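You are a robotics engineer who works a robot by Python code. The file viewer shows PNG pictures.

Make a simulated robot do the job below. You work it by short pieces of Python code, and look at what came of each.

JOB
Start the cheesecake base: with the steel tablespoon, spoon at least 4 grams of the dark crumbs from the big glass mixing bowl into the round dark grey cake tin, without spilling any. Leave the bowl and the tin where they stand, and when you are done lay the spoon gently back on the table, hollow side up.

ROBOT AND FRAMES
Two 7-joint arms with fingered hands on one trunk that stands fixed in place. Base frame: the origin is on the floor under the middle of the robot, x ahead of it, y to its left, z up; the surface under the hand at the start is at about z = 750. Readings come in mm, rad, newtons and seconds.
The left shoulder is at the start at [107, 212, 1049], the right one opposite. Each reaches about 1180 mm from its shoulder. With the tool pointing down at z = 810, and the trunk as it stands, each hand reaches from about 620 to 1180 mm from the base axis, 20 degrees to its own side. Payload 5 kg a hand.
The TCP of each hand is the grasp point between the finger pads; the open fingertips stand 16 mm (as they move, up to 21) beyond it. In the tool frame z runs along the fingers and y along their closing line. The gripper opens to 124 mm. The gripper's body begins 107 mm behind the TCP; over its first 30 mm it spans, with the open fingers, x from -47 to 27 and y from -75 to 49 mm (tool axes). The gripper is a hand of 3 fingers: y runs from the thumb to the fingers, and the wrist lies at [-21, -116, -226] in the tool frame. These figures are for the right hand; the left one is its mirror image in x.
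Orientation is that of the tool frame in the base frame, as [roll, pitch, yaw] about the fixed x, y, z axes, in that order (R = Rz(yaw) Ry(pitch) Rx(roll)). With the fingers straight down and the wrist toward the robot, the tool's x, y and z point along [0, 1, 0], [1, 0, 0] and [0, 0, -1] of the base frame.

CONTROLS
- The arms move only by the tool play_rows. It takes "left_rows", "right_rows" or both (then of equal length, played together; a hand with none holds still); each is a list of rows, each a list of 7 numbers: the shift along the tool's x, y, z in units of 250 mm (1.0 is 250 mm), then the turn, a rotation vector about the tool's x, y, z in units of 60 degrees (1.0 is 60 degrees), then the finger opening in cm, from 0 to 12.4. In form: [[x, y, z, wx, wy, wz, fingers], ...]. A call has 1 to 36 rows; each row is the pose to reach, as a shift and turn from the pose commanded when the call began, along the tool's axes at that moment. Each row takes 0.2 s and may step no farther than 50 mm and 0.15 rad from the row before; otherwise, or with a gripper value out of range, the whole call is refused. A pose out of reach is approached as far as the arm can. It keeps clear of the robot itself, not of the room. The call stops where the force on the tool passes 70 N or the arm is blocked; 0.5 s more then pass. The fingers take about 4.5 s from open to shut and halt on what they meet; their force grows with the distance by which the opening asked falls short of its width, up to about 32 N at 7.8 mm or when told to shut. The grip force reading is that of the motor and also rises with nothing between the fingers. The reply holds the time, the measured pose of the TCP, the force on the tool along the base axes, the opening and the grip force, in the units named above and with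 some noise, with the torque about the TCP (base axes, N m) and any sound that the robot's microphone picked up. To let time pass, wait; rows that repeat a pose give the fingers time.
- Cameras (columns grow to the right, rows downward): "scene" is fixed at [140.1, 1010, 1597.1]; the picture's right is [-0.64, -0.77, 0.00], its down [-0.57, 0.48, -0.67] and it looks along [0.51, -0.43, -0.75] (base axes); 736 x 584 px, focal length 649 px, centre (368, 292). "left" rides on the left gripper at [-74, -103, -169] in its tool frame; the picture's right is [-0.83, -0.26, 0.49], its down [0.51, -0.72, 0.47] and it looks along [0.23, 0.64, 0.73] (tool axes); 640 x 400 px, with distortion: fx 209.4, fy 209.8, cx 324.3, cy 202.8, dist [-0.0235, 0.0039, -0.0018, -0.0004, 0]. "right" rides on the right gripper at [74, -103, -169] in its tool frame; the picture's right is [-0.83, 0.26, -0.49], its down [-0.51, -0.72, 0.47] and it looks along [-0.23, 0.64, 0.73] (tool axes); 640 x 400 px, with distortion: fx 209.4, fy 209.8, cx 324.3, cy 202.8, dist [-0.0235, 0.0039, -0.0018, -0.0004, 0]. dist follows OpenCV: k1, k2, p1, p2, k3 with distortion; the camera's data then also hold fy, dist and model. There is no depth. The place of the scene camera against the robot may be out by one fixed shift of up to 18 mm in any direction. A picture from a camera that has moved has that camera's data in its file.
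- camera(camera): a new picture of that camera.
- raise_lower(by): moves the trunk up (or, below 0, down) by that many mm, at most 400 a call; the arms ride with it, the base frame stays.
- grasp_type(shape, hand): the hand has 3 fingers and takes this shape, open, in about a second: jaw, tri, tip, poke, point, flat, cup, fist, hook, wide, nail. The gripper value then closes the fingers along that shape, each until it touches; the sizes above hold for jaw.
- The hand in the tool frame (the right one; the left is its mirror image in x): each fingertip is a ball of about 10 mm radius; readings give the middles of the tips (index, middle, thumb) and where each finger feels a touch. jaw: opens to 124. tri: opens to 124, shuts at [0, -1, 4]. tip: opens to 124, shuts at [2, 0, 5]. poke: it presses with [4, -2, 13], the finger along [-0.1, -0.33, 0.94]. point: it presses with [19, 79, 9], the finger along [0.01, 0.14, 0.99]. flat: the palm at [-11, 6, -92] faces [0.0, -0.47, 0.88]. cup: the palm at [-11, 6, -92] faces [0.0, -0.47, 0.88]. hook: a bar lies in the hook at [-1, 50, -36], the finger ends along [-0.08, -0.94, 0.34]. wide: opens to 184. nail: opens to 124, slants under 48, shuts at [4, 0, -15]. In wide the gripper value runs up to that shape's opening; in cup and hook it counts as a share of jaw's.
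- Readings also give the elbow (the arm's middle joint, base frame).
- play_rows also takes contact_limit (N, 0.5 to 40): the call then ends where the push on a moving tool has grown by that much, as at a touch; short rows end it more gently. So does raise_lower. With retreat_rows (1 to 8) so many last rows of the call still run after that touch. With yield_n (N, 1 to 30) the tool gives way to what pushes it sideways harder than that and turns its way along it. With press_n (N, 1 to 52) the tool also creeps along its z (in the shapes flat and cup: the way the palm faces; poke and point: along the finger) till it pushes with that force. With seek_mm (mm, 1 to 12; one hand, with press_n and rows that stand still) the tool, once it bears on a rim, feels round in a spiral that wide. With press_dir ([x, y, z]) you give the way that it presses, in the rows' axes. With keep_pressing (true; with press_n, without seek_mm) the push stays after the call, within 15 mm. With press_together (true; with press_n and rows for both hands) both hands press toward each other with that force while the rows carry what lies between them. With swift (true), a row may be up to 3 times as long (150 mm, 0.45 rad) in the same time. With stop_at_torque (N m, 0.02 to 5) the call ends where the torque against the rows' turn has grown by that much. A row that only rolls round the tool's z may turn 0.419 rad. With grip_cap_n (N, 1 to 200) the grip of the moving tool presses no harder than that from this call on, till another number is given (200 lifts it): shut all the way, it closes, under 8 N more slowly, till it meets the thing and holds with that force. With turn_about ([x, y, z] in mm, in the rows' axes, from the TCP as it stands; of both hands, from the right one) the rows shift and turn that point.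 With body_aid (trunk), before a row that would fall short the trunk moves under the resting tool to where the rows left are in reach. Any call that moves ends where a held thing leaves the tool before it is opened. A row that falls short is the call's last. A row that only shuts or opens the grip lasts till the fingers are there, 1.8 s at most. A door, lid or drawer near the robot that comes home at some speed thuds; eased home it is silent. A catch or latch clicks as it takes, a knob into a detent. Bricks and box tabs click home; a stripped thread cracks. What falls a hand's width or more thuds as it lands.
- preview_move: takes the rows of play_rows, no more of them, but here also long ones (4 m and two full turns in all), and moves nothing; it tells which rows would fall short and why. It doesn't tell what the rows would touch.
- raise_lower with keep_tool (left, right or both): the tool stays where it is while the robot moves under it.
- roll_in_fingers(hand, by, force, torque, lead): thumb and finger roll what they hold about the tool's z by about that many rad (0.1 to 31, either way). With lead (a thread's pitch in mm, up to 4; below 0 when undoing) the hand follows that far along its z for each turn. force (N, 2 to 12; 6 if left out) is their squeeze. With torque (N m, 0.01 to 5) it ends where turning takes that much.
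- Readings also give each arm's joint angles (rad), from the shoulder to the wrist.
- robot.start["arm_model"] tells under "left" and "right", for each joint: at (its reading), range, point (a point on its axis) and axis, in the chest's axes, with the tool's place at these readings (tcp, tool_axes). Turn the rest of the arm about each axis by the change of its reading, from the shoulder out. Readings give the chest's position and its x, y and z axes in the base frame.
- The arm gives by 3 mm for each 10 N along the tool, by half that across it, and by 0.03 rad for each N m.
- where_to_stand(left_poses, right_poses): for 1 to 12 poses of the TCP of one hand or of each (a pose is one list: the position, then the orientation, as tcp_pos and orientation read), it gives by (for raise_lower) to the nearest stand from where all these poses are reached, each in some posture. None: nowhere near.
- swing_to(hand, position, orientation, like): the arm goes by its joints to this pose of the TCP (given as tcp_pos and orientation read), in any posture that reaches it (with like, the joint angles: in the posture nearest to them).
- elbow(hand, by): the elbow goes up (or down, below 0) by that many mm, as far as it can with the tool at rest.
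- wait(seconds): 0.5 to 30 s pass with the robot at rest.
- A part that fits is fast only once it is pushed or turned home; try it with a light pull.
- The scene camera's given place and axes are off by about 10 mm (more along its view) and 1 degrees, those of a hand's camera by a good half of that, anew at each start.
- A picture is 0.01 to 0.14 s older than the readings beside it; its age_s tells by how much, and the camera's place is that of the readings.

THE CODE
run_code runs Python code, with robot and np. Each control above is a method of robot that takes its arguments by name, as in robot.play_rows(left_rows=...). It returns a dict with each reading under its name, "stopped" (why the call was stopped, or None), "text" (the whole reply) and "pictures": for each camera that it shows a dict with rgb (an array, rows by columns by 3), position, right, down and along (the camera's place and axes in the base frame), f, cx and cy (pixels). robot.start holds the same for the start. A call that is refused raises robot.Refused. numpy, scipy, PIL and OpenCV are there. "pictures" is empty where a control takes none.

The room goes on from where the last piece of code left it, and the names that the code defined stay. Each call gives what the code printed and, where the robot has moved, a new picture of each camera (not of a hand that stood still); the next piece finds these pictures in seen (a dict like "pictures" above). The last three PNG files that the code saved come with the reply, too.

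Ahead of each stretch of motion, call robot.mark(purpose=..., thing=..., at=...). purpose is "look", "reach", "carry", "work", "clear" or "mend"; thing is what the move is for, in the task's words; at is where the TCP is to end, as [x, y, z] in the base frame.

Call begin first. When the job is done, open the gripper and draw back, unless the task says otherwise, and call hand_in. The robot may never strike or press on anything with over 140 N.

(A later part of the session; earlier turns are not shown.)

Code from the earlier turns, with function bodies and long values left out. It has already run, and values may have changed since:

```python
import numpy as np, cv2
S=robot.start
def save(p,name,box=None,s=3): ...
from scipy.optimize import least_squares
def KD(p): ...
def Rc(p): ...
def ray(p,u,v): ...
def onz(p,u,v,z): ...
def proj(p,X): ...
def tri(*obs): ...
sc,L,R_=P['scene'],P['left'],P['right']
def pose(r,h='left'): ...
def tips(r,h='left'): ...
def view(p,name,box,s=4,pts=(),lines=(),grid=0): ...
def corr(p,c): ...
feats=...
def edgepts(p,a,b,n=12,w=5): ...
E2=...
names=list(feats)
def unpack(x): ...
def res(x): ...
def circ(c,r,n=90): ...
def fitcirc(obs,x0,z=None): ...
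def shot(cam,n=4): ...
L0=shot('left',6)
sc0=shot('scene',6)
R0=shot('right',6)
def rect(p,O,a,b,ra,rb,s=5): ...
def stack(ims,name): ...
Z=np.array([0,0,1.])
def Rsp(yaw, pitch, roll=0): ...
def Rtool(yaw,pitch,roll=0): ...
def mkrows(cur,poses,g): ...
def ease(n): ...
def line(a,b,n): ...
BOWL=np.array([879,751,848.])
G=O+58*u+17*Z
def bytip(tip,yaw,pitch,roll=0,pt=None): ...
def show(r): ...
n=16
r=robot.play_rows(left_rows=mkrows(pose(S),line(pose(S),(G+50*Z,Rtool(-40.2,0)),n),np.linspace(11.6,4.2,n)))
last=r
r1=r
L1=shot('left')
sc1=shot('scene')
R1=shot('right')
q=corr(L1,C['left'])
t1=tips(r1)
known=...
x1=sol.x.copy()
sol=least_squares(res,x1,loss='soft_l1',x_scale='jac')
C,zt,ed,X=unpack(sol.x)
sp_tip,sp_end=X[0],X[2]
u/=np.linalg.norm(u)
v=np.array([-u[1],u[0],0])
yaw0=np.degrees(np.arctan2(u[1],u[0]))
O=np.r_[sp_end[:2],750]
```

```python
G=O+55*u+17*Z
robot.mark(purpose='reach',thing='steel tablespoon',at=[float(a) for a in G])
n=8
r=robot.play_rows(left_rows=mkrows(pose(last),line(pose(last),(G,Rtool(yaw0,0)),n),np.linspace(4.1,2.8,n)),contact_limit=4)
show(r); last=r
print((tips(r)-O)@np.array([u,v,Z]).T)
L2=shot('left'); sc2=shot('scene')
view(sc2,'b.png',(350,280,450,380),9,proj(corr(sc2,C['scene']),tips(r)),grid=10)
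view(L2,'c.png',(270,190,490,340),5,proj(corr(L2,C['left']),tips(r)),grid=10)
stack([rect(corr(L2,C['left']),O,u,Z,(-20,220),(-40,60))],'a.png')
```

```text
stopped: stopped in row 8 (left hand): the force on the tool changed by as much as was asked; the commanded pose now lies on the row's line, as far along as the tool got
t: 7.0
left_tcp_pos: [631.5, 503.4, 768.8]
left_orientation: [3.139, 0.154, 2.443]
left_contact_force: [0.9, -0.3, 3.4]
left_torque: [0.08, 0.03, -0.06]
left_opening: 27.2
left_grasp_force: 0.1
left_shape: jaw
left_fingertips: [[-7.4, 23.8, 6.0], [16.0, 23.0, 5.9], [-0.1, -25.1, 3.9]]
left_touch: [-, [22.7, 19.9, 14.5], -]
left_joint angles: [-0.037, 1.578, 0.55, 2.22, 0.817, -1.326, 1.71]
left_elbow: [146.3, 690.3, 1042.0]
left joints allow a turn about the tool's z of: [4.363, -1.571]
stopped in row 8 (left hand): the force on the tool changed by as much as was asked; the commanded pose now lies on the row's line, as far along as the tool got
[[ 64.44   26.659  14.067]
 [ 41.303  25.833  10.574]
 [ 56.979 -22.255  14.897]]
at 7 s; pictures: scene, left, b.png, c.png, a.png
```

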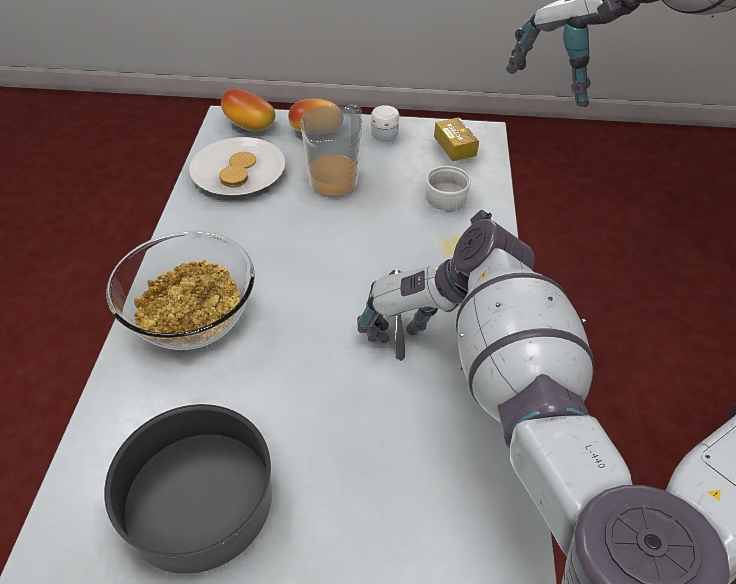

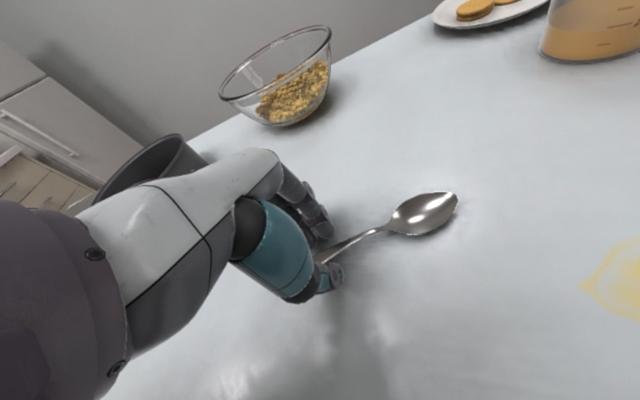

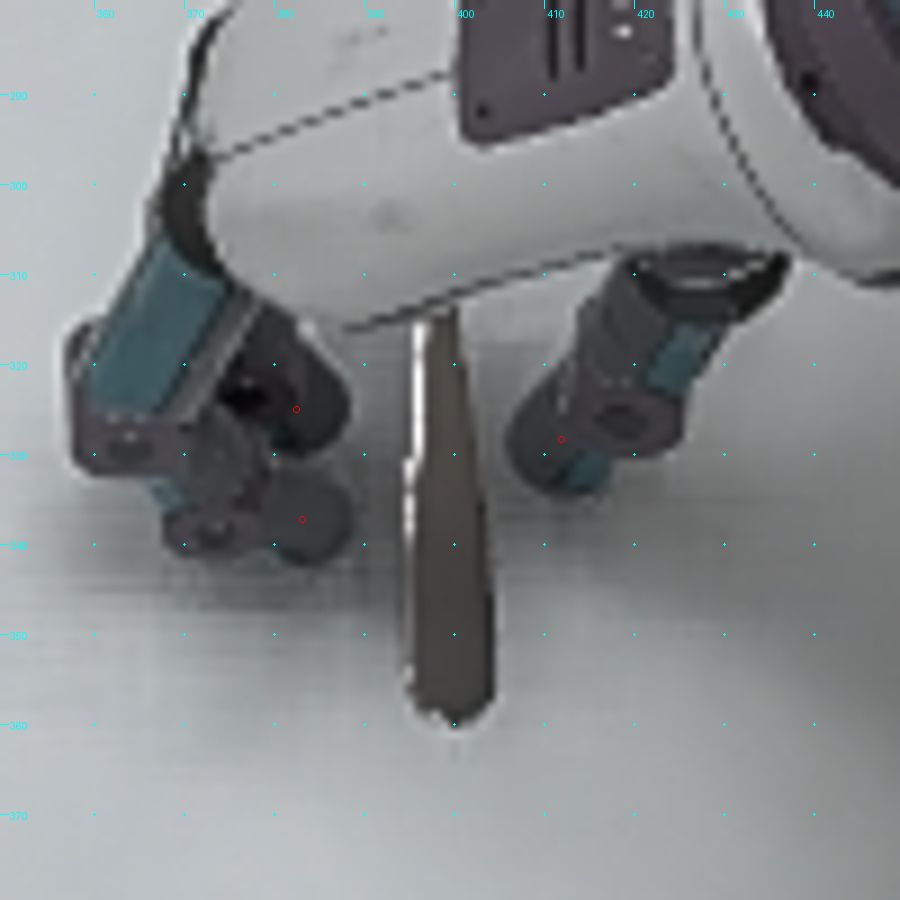

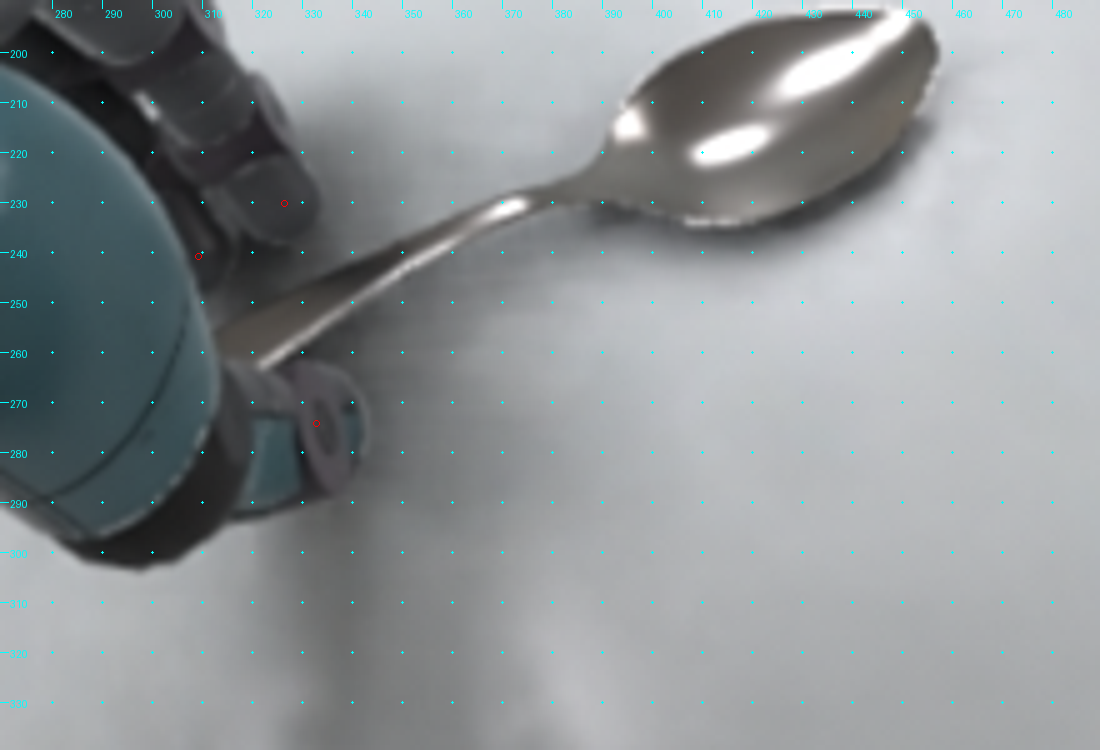

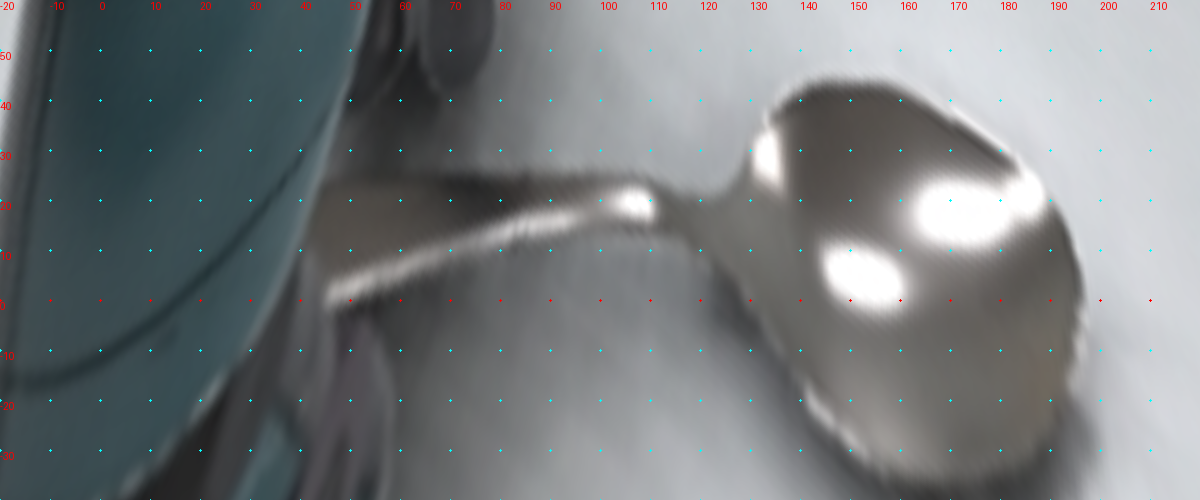

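```python
r2=last
rows=[[0,-1.5/250,-0.5/250,0,0,0,2.0],[0,-1.5/250,-0.5/250,0,0,0,0]]
r=robot.play_rows(left_rows=rows,grip_cap_n=25)
show(r); last=r
print((tips(r)-O)@np.array([u,v,Z]).T)
L3=shot('left'); sc3=shot('scene')
view(sc3,'b.png',(350,280,450,380),9,proj(corr(sc3,C['scene']),tips(r)),grid=10)
view(L3,'c.png',(270,170,490,320),5,proj(corr(L3,C['left']),tips(r)),grid=10)
```

```text
stopped: None
t: 8.6
left_tcp_pos: [630.3, 501.6, 769.6]
left_orientation: [3.14, 0.156, 2.443]
left_contact_force: [-0.2, 0.4, 5.0]
left_torque: [0.01, 0.01, 0.01]
left_opening: 4.5
left_grasp_force: 24.7
left_shape: jaw
left_fingertips: [[-10.1, 10.3, 5.1], [16.2, 12.2, 5.1], [-1.3, -14.7, 3.3]]
left_touch: [[-9.7, 3.6, 6.0], [15.8, 6.0, 7.6], [0.1, -8.6, 6.5]]
left_joint angles: [-0.035, 1.578, 0.55, 2.224, 0.819, -1.328, 1.71]
left_elbow: [146.3, 690.3, 1042.0]
left joints allow a turn about the tool's z of: [4.363, -1.571]
[[ 67.241  11.005  16.147]
 [ 41.257  12.875  12.064]
 [ 58.302 -14.008  16.519]]
at 9 s; pictures: scene, left, b.png, c.png
```

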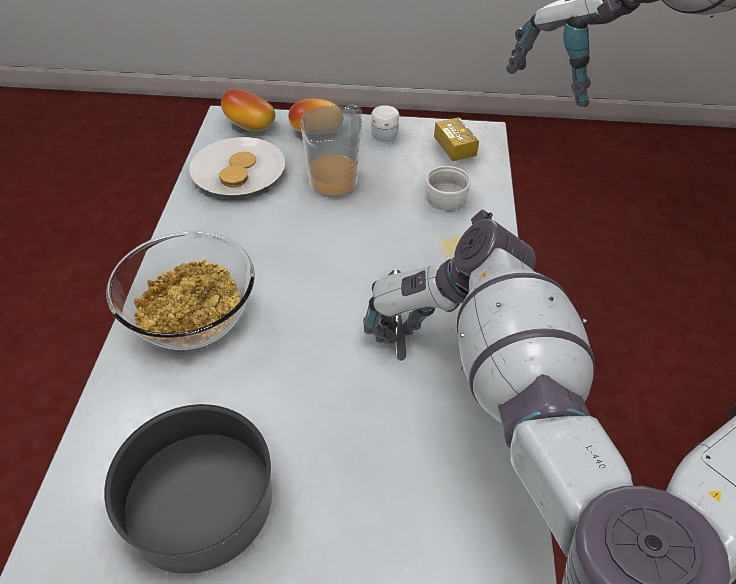

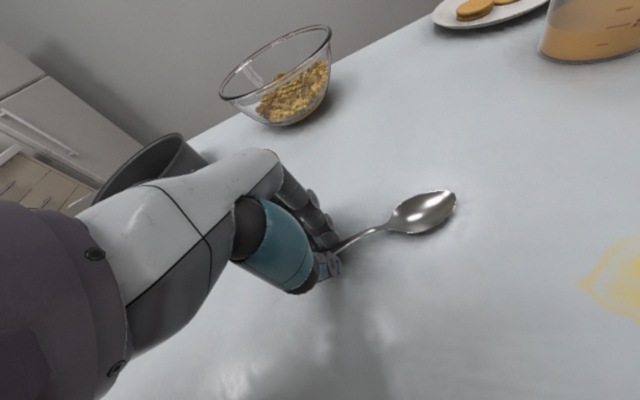

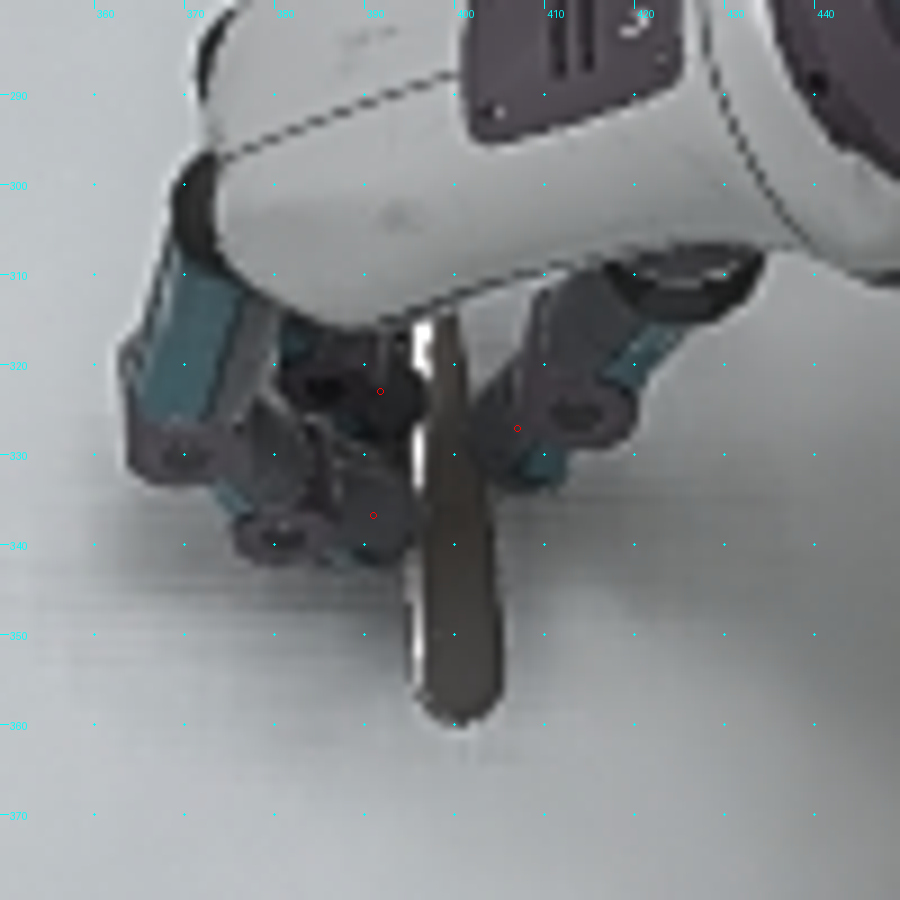

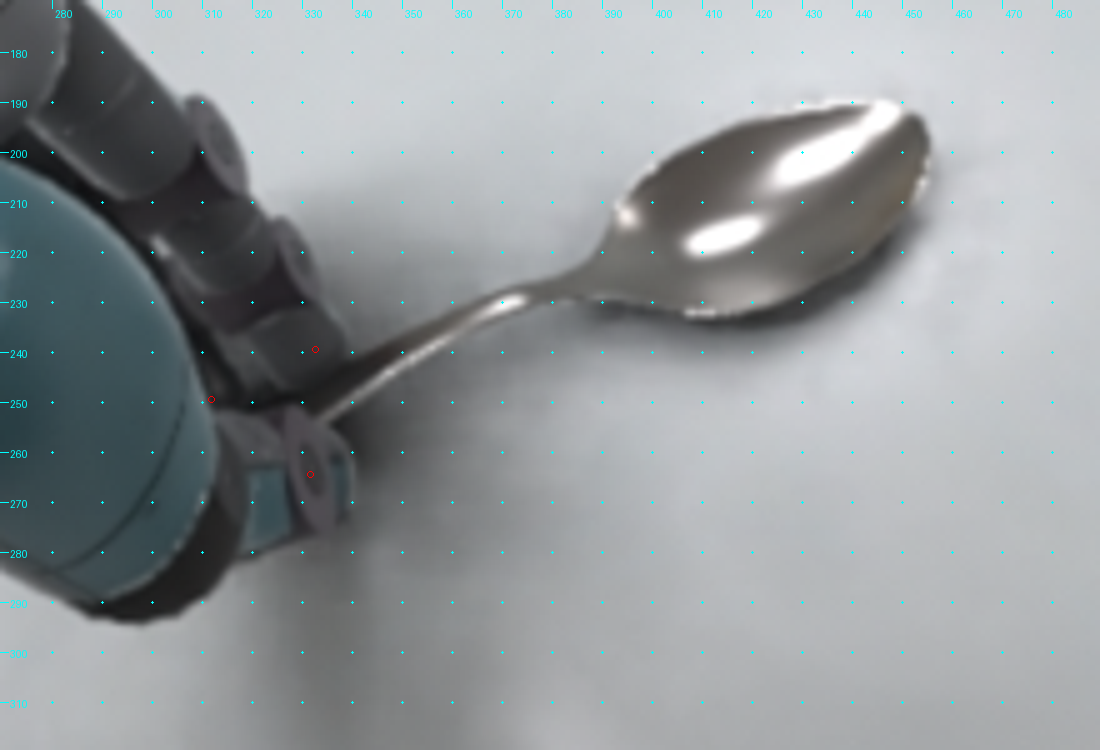

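```python
r3=last; Tg,Rg=pose(r3)
robot.mark(purpose='carry',thing='steel tablespoon',at=[790,825,930])
r=robot.play_rows(left_rows=mkrows(pose(last),line(pose(last),(Tg+35*Z,Rg),6),0))
show(r); last=r
L4=shot('left'); sc4=shot('scene')
view(sc4,'b.png',(350,240,450,360),8,proj(corr(sc4,C['scene']),tips(r)),grid=10)
view(L4,'c.png',(270,170,490,320),5,proj(corr(L4,C['left']),tips(r)),grid=10)
```

```text
stopped: stopped in row 5 (left hand): the held thing left the tool; the commanded pose is now the measured one
t: 9.6
left_tcp_pos: [627.8, 502.5, 794.6]
left_orientation: [3.14, 0.156, 2.443]
left_contact_force: [-0.1, 0.9, -0.1]
left_torque: [0.02, 0.01, 0.0]
left_opening: 0.0
left_grasp_force: 24.8
left_shape: jaw
left_fingertips: [[-9.3, 5.7, 4.2], [15.7, 2.6, 1.3], [0.9, -5.1, 1.3]]
left_joint angles: [0.005, 1.559, 0.579, 2.232, 0.86, -1.377, 1.667]
left_elbow: [140.7, 688.6, 1042.0]
left joints allow a turn about the tool's z of: [4.363, -1.571]
stopped in row 5 (left hand): the held thing left the tool; the commanded pose is now the measured one
at 10 s; pictures: scene, left, b.png, c.png
```

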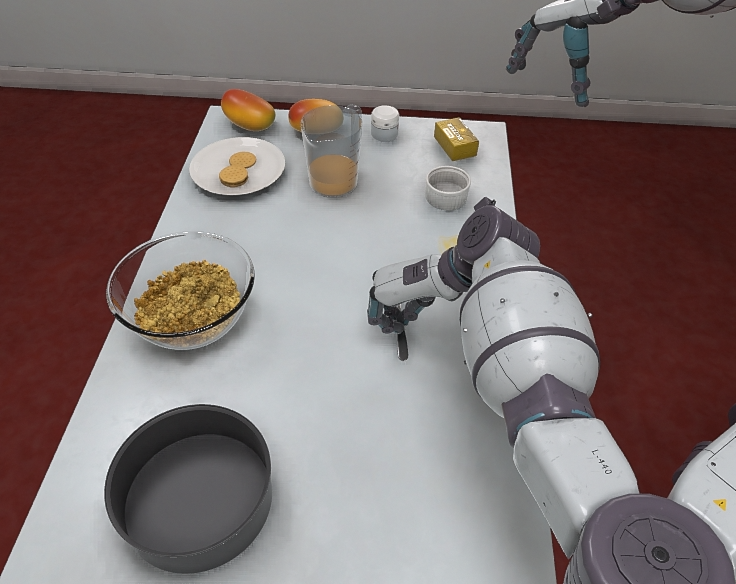

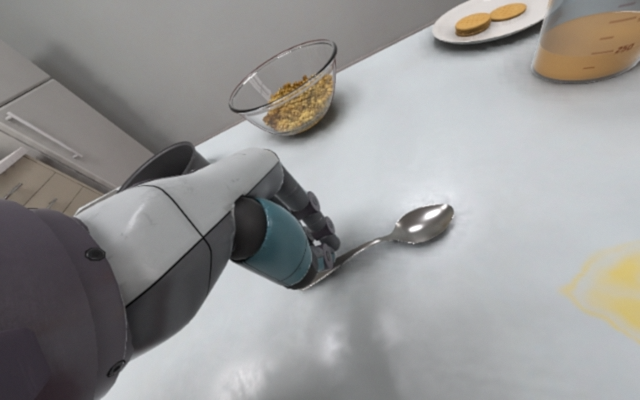

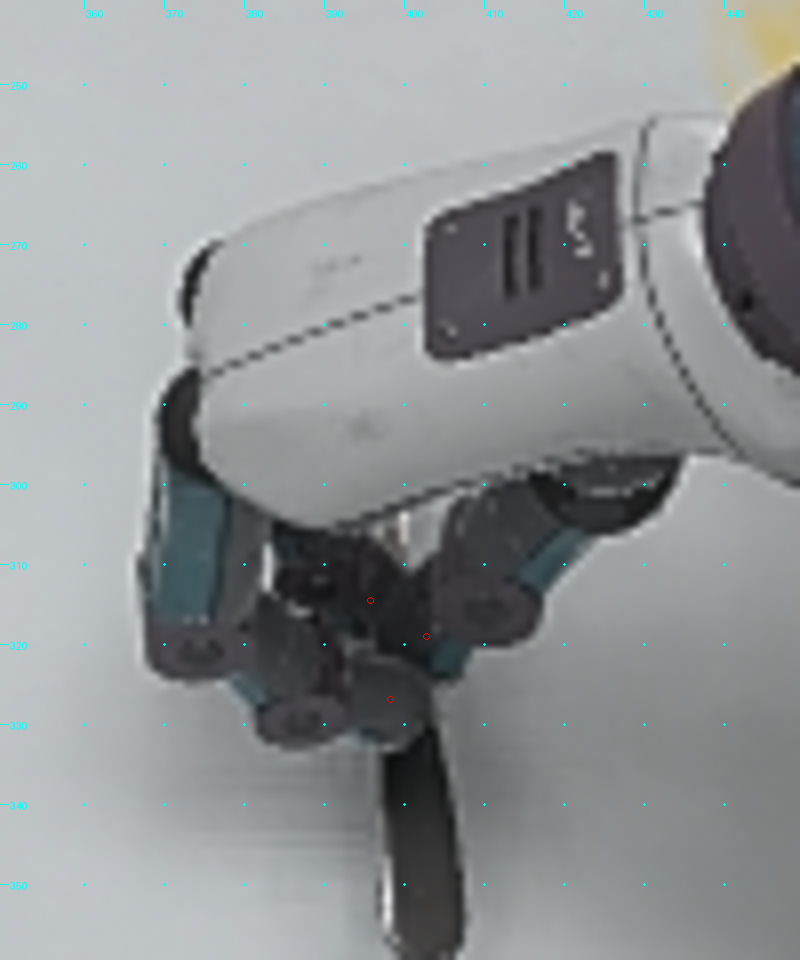

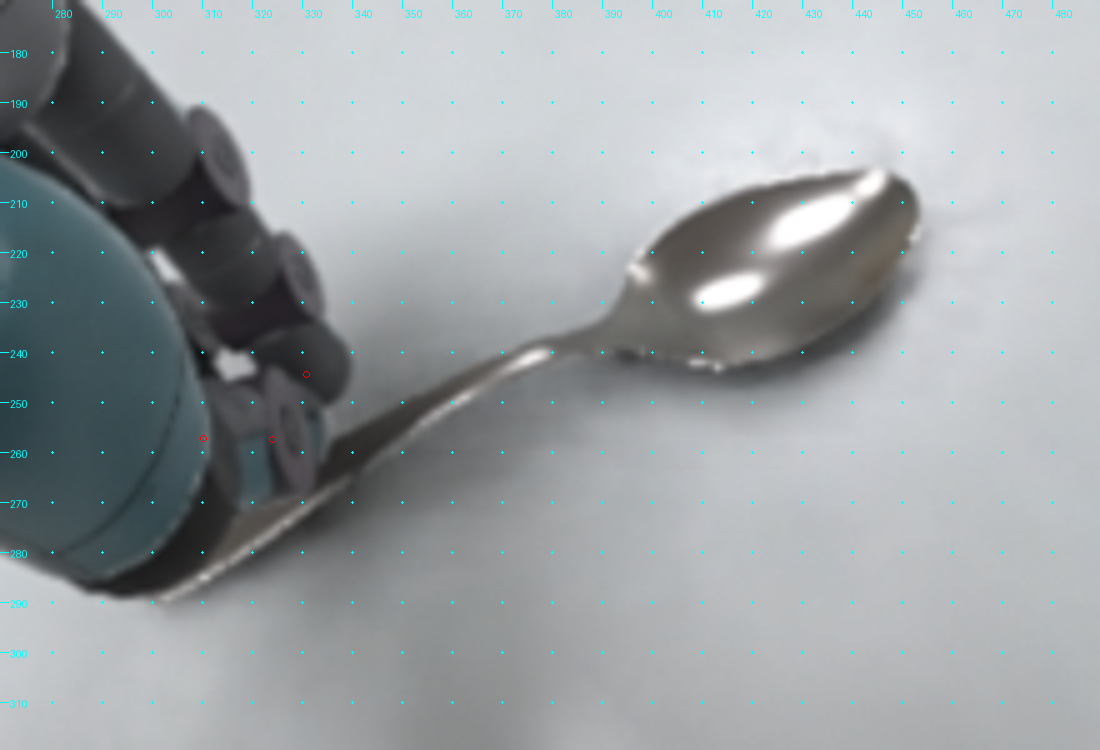

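```python
q4=corr(L4,C['left']); q2=corr(L2,C['left']); s4=corr(sc4,C['scene']); s0=corr(sc0,C['scene'])
stack([rect(q2,O+15*Z,u,v,(-20,220),(-30,30)),rect(q4,O+15*Z,u,v,(-20,220),(-30,30)),rect(s0,O+3*Z,u,v,(-20,220),(-20,20)),rect(s4,O+3*Z,u,v,(-20,220),(-20,20)),rect(corr(R0,C['right']),O+15*Z,u,v,(-20,220),(-30,30)),rect(corr(shot('right'),C['right']),O+15*Z,u,v,(-20,220),(-30,30))],'a.png')
print((np.array(r3['left_touch'])@Rg.T+Tg-O)@np.array([u,v,Z]).T)
```

```text
[[66.995  4.306 15.186]
 [42.049  6.68   9.647]
 [57.408 -7.904 13.15 ]]
at 10 s; pictures: a.png
```

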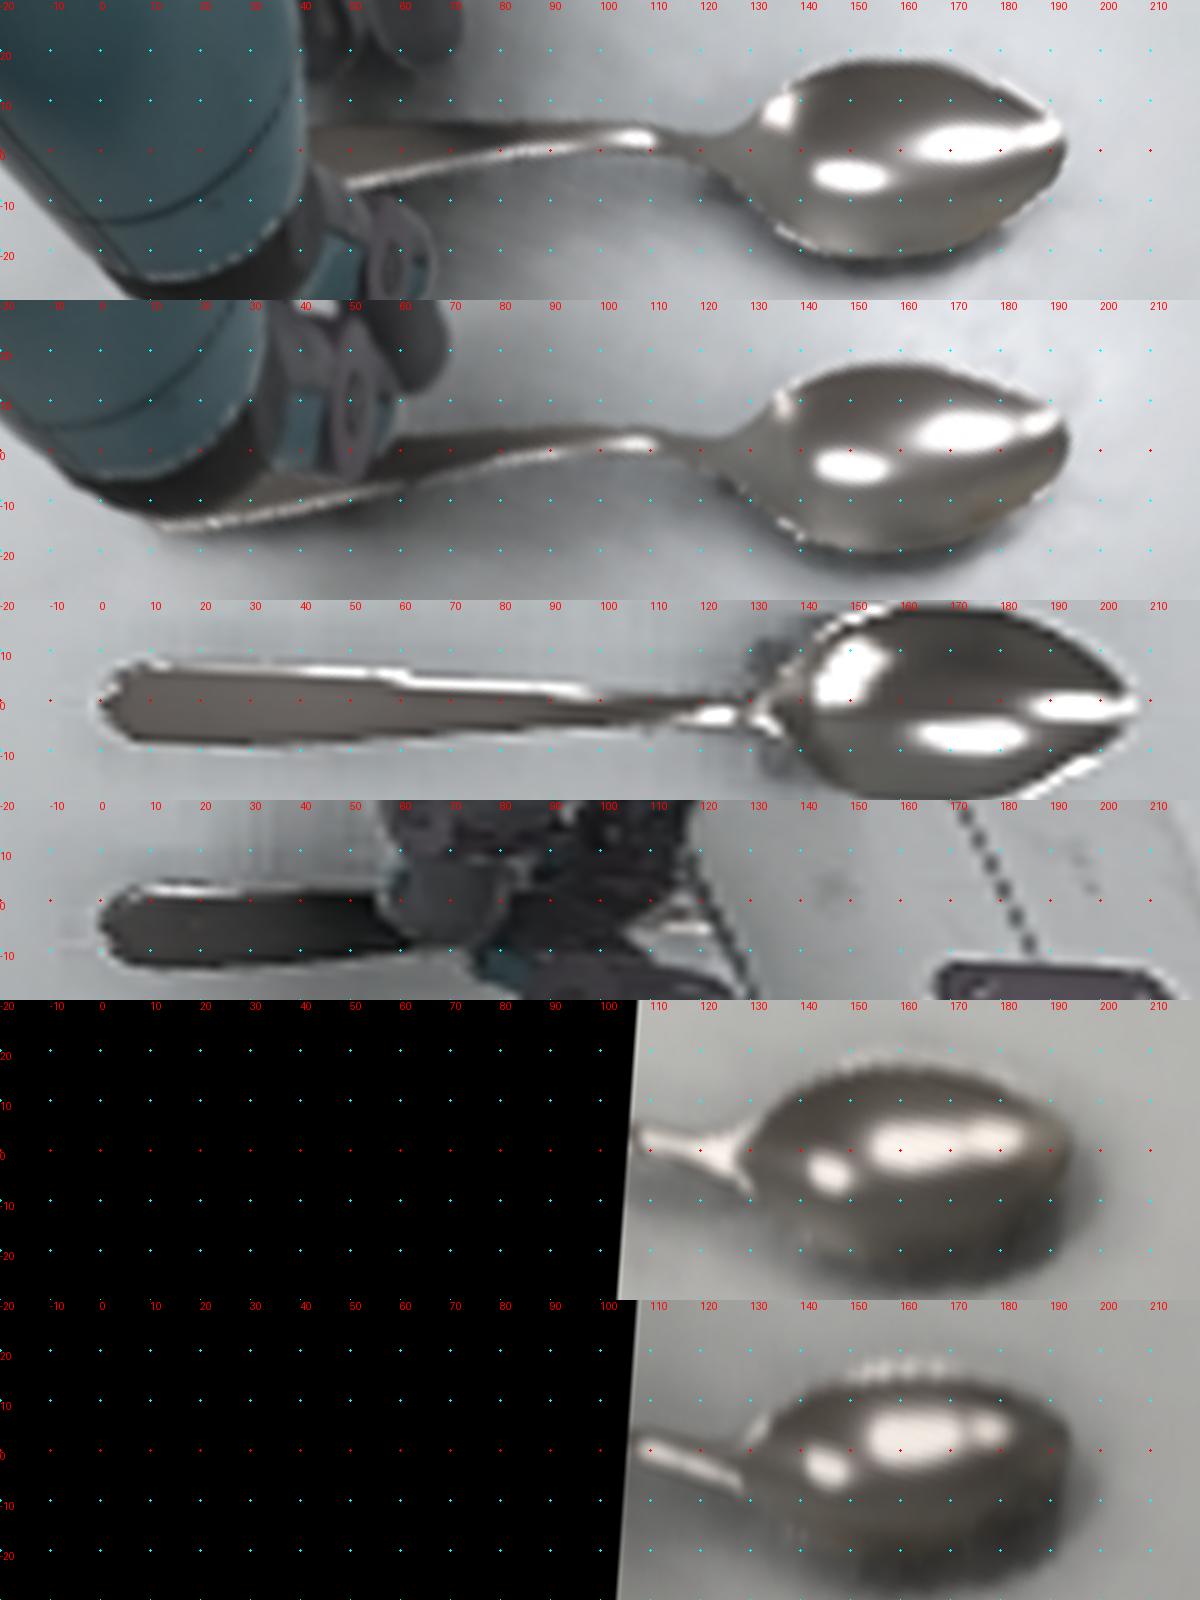

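```python
yaw1=yaw0+1.5
G=O+75*u-0.7*v+18.5*Z; RG=Rtool(yaw1,-0.5,3.5)
robot.mark(purpose='mend',thing='steel tablespoon',at=[float(a) for a in G])
cur=pose(last); n=12
ps=line(cur,(G,RG),n); ez=np.r_[np.zeros(3),ease(n-3)]
ps=[(np.r_[t[:2],cur[0][2]+(G[2]-cur[0][2])*e],R) for (t,R),e in zip(ps,ez)]
r=robot.play_rows(left_rows=mkrows(cur,ps,2.6),contact_limit=6)
show(r); last=r
B=np.array([u,v,Z]).T
print((tips(r)-O)@B,(pose(r)[0]-O)@B)
L5=shot('left'); sc5=shot('scene')
view(sc5,'b.png',(350,270,450,370),9,proj(corr(sc5,C['scene']),tips(r)),grid=10)
view(L5,'c.png',(270,170,490,320),5,proj(corr(L5,C['left']),tips(r)),grid=10)
```

```text
stopped: None
t: 12.4
left_tcp_pos: [643.5, 489.1, 767.2]
left_orientation: [3.082, 0.16, 2.46]
left_contact_force: [0.1, 0.1, -0.2]
left_torque: [0.04, -0.01, -0.02]
left_opening: 27.5
left_grasp_force: 0.1
left_shape: jaw
left_fingertips: [[-8.5, 22.1, 4.9], [16.1, 23.5, 5.6], [-0.5, -23.9, 4.5]]
left_joint angles: [-0.068, 1.672, 0.522, 2.238, 0.757, -1.323, 1.862]
left_elbow: [175.5, 685.1, 1076.7]
left joints allow a turn about the tool's z of: [4.363, -1.396]
[[ 83.188  22.134  15.025]
 [ 58.978  23.134  10.498]
 [ 76.497 -23.937  11.44 ]] [74.633 -0.377 17.2  ]
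at 12 s; pictures: scene, left, b.png, c.png
```

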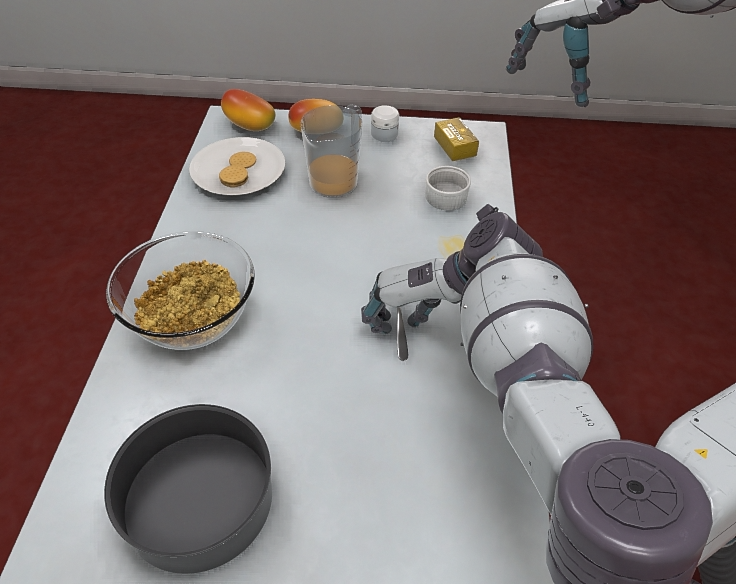

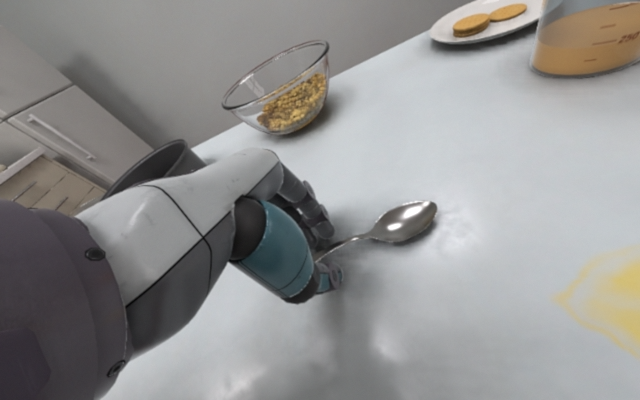

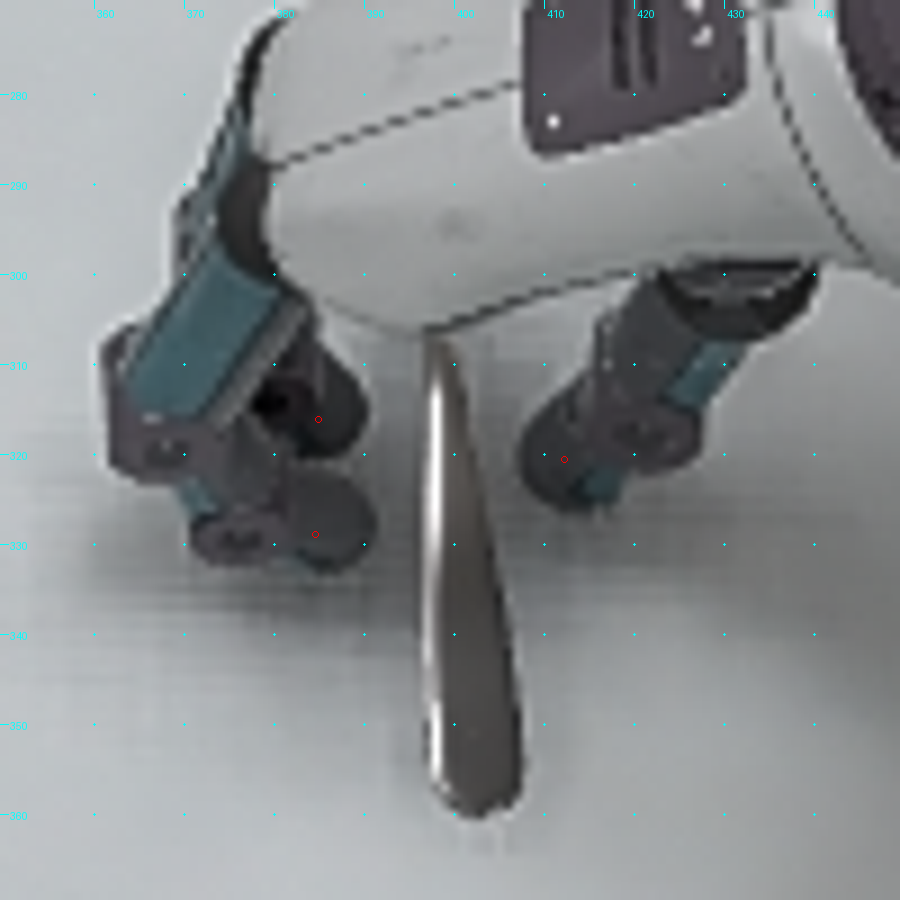

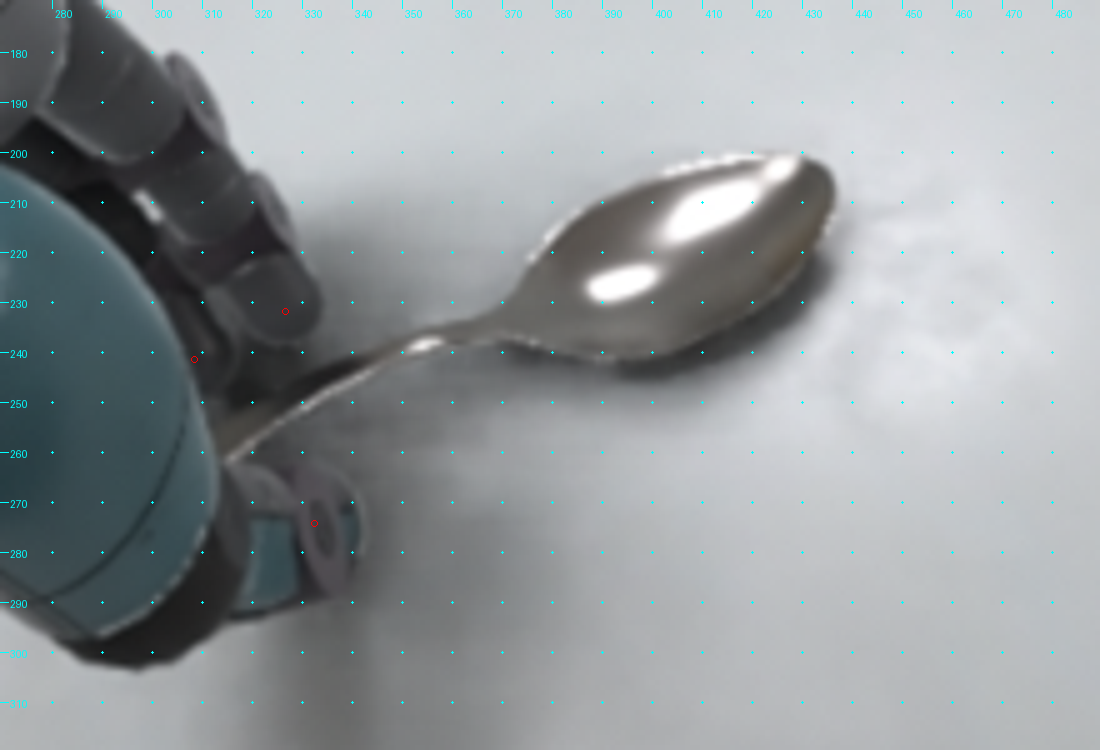

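```python
def touch(r):
    print('touch-tip:',[None if (t is None or isinstance(t,str)) else np.round(np.array(t)-f,1).tolist() for t,f in zip(r.get('left_touch',[None]*3),r['left_fingertips'])])
rows=[[0,-1./250,-0.7/250,0,0,0,2.0],[0,-1./250,-0.7/250,0,0,0,0]]
r=robot.play_rows(left_rows=rows,grip_cap_n=12)
show(r); last=r; touch(r)
print((tips(r)-O)@B,(pose(r)[0]-O)@B)
L6=shot('left'); sc6=shot('scene')
view(sc6,'b.png',(350,270,450,370),9,proj(corr(sc6,C['scene']),tips(r)),grid=10)
view(L6,'c.png',(270,170,490,320),5,proj(corr(L6,C['left']),tips(r)),grid=10)
```

```text
stopped: None
t: 14.3
left_tcp_pos: [643.0, 486.2, 767.5]
left_orientation: [3.084, 0.162, 2.46]
left_contact_force: [-0.4, 0.2, -0.3]
left_torque: [0.01, 0.01, 0.0]
left_opening: 5.2
left_grasp_force: 12.0
left_shape: jaw
left_fingertips: [[-7.9, 9.3, 3.4], [15.3, 5.5, 3.2], [-1.4, -5.0, 1.5]]
left_joint angles: [-0.066, 1.672, 0.522, 2.241, 0.757, -1.326, 1.862]
left_elbow: [175.5, 685.1, 1076.7]
left joints allow a turn about the tool's z of: [4.363, -1.396]
touch-tip: [None, None, None]
[[84.203  6.71  15.953]
 [61.383  2.491 12.192]
 [77.877 -7.792 15.964]] [76.119 -2.918 17.5  ]
at 14 s; pictures: scene, left, b.png, c.png
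```

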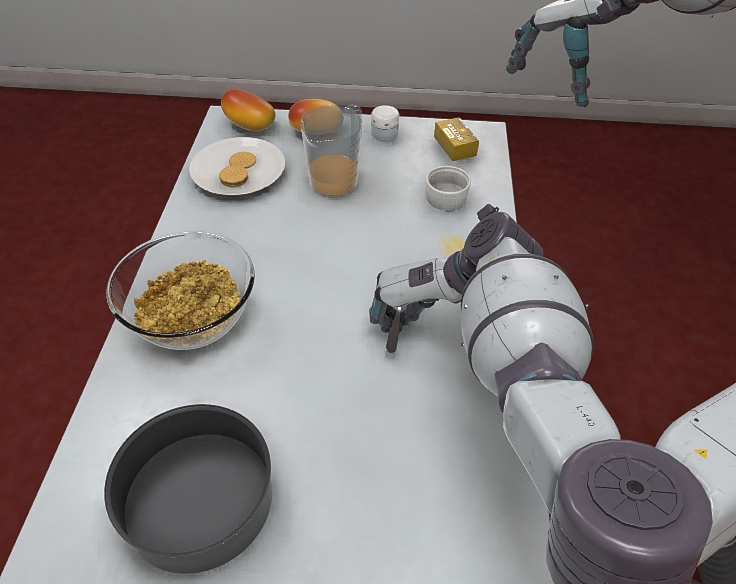

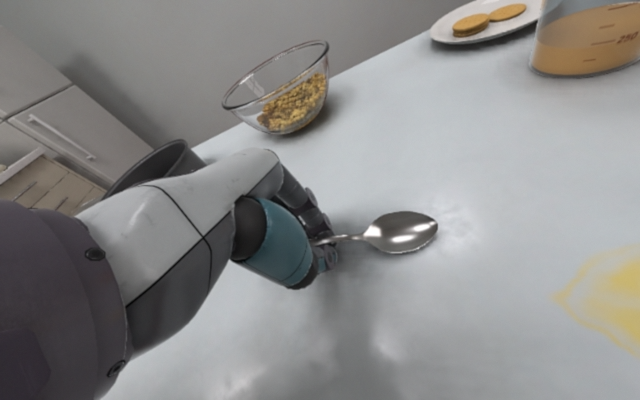

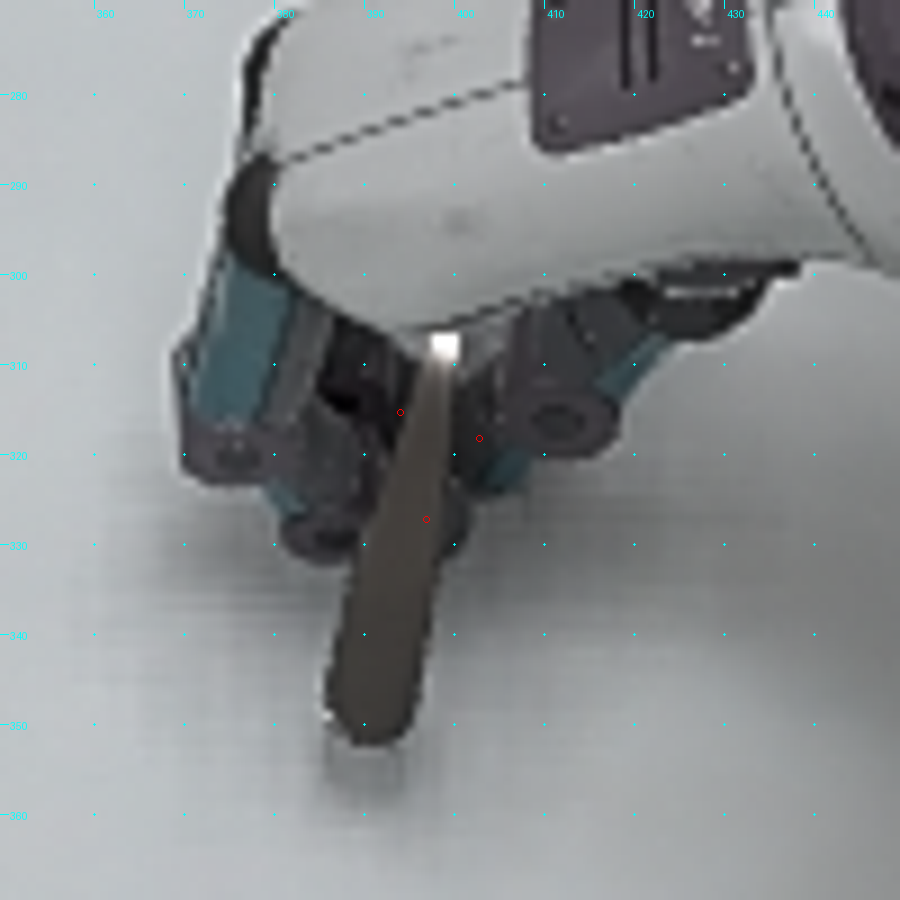

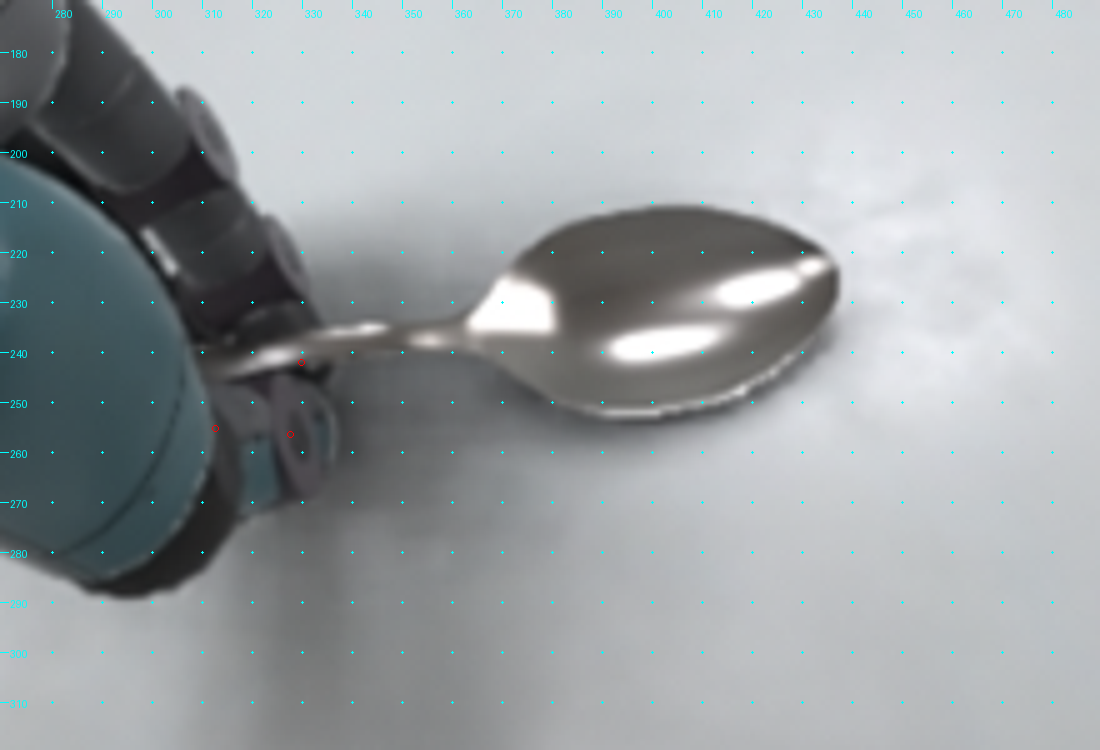

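```python
cur=pose(last)
robot.mark(purpose='mend',thing='steel tablespoon',at=[float(a) for a in cur[0]+30*Z])
ps=[(cur[0]+0.7*Z,cur[1])]*7+line((cur[0]+0.7*Z,cur[1]),(cur[0]+30*Z-12*u,Rtool(yaw0,0)),5)
r=robot.play_rows(left_rows=mkrows(cur,ps,[0.9,1.3,1.8,2.3,2.8,3.3,3.8]+[4.4]*5))
show(r)
r=robot.grasp_type(shape='nail',hand='left'); show(r); last=r
L7=shot('left'); sc7=shot('scene'); R7=shot('right')
stack([rect(corr(L7,C['left']),O+15*Z,u,v,(-20,220),(-40,40)),rect(corr(sc7,C['scene']),O+3*Z,u,v,(-20,220),(-30,30)),rect(corr(R7,C['right']),O+15*Z,u,v,(-20,220),(-40,40))],'a.png')
view(sc7,'b.png',(330,260,470,370),7,proj(corr(sc7,C['scene']),tips(r)),grid=10)
```

```text
stopped: None
t: 18.5
left_tcp_pos: [633.9, 494.9, 797.7]
left_orientation: [3.137, 0.162, 2.443]
left_contact_force: [-0.2, -1.0, 0.5]
left_torque: [0.03, 0.03, -0.02]
left_opening: 42.0
left_grasp_force: 0.1
left_shape: jaw
left_fingertips: [[-8.7, 31.4, 4.3], [16.5, 32.0, 5.4], [0.5, -31.8, 4.2]]
left_joint angles: [0.016, 1.587, 0.564, 2.236, 0.864, -1.368, 1.698]
left_elbow: [149.1, 687.7, 1050.6]
left joints allow a turn about the tool's z of: [4.363, -1.571]
stopped: None
t: 19.4
left_tcp_pos: [633.8, 494.9, 797.7]
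left_orientation: [3.134, 0.162, 2.444]
left_contact_force: [0.5, -0.3, 0.4]
left_torque: [-0.01, -0.03, 0.01]
left_opening: 117.5
left_grasp_force: 0.0
left_shape: nail
left_fingertips: [[-1.1, 70.9, 3.2], [12.8, -3.9, -55.4], [0.0, -72.0, 2.0]]
left_joint angles: [0.014, 1.588, 0.564, 2.236, 0.864, -1.368, 1.7]
left_elbow: [149.1, 687.7, 1050.6]
at 20 s; pictures: scene, left, a.png, b.png
```

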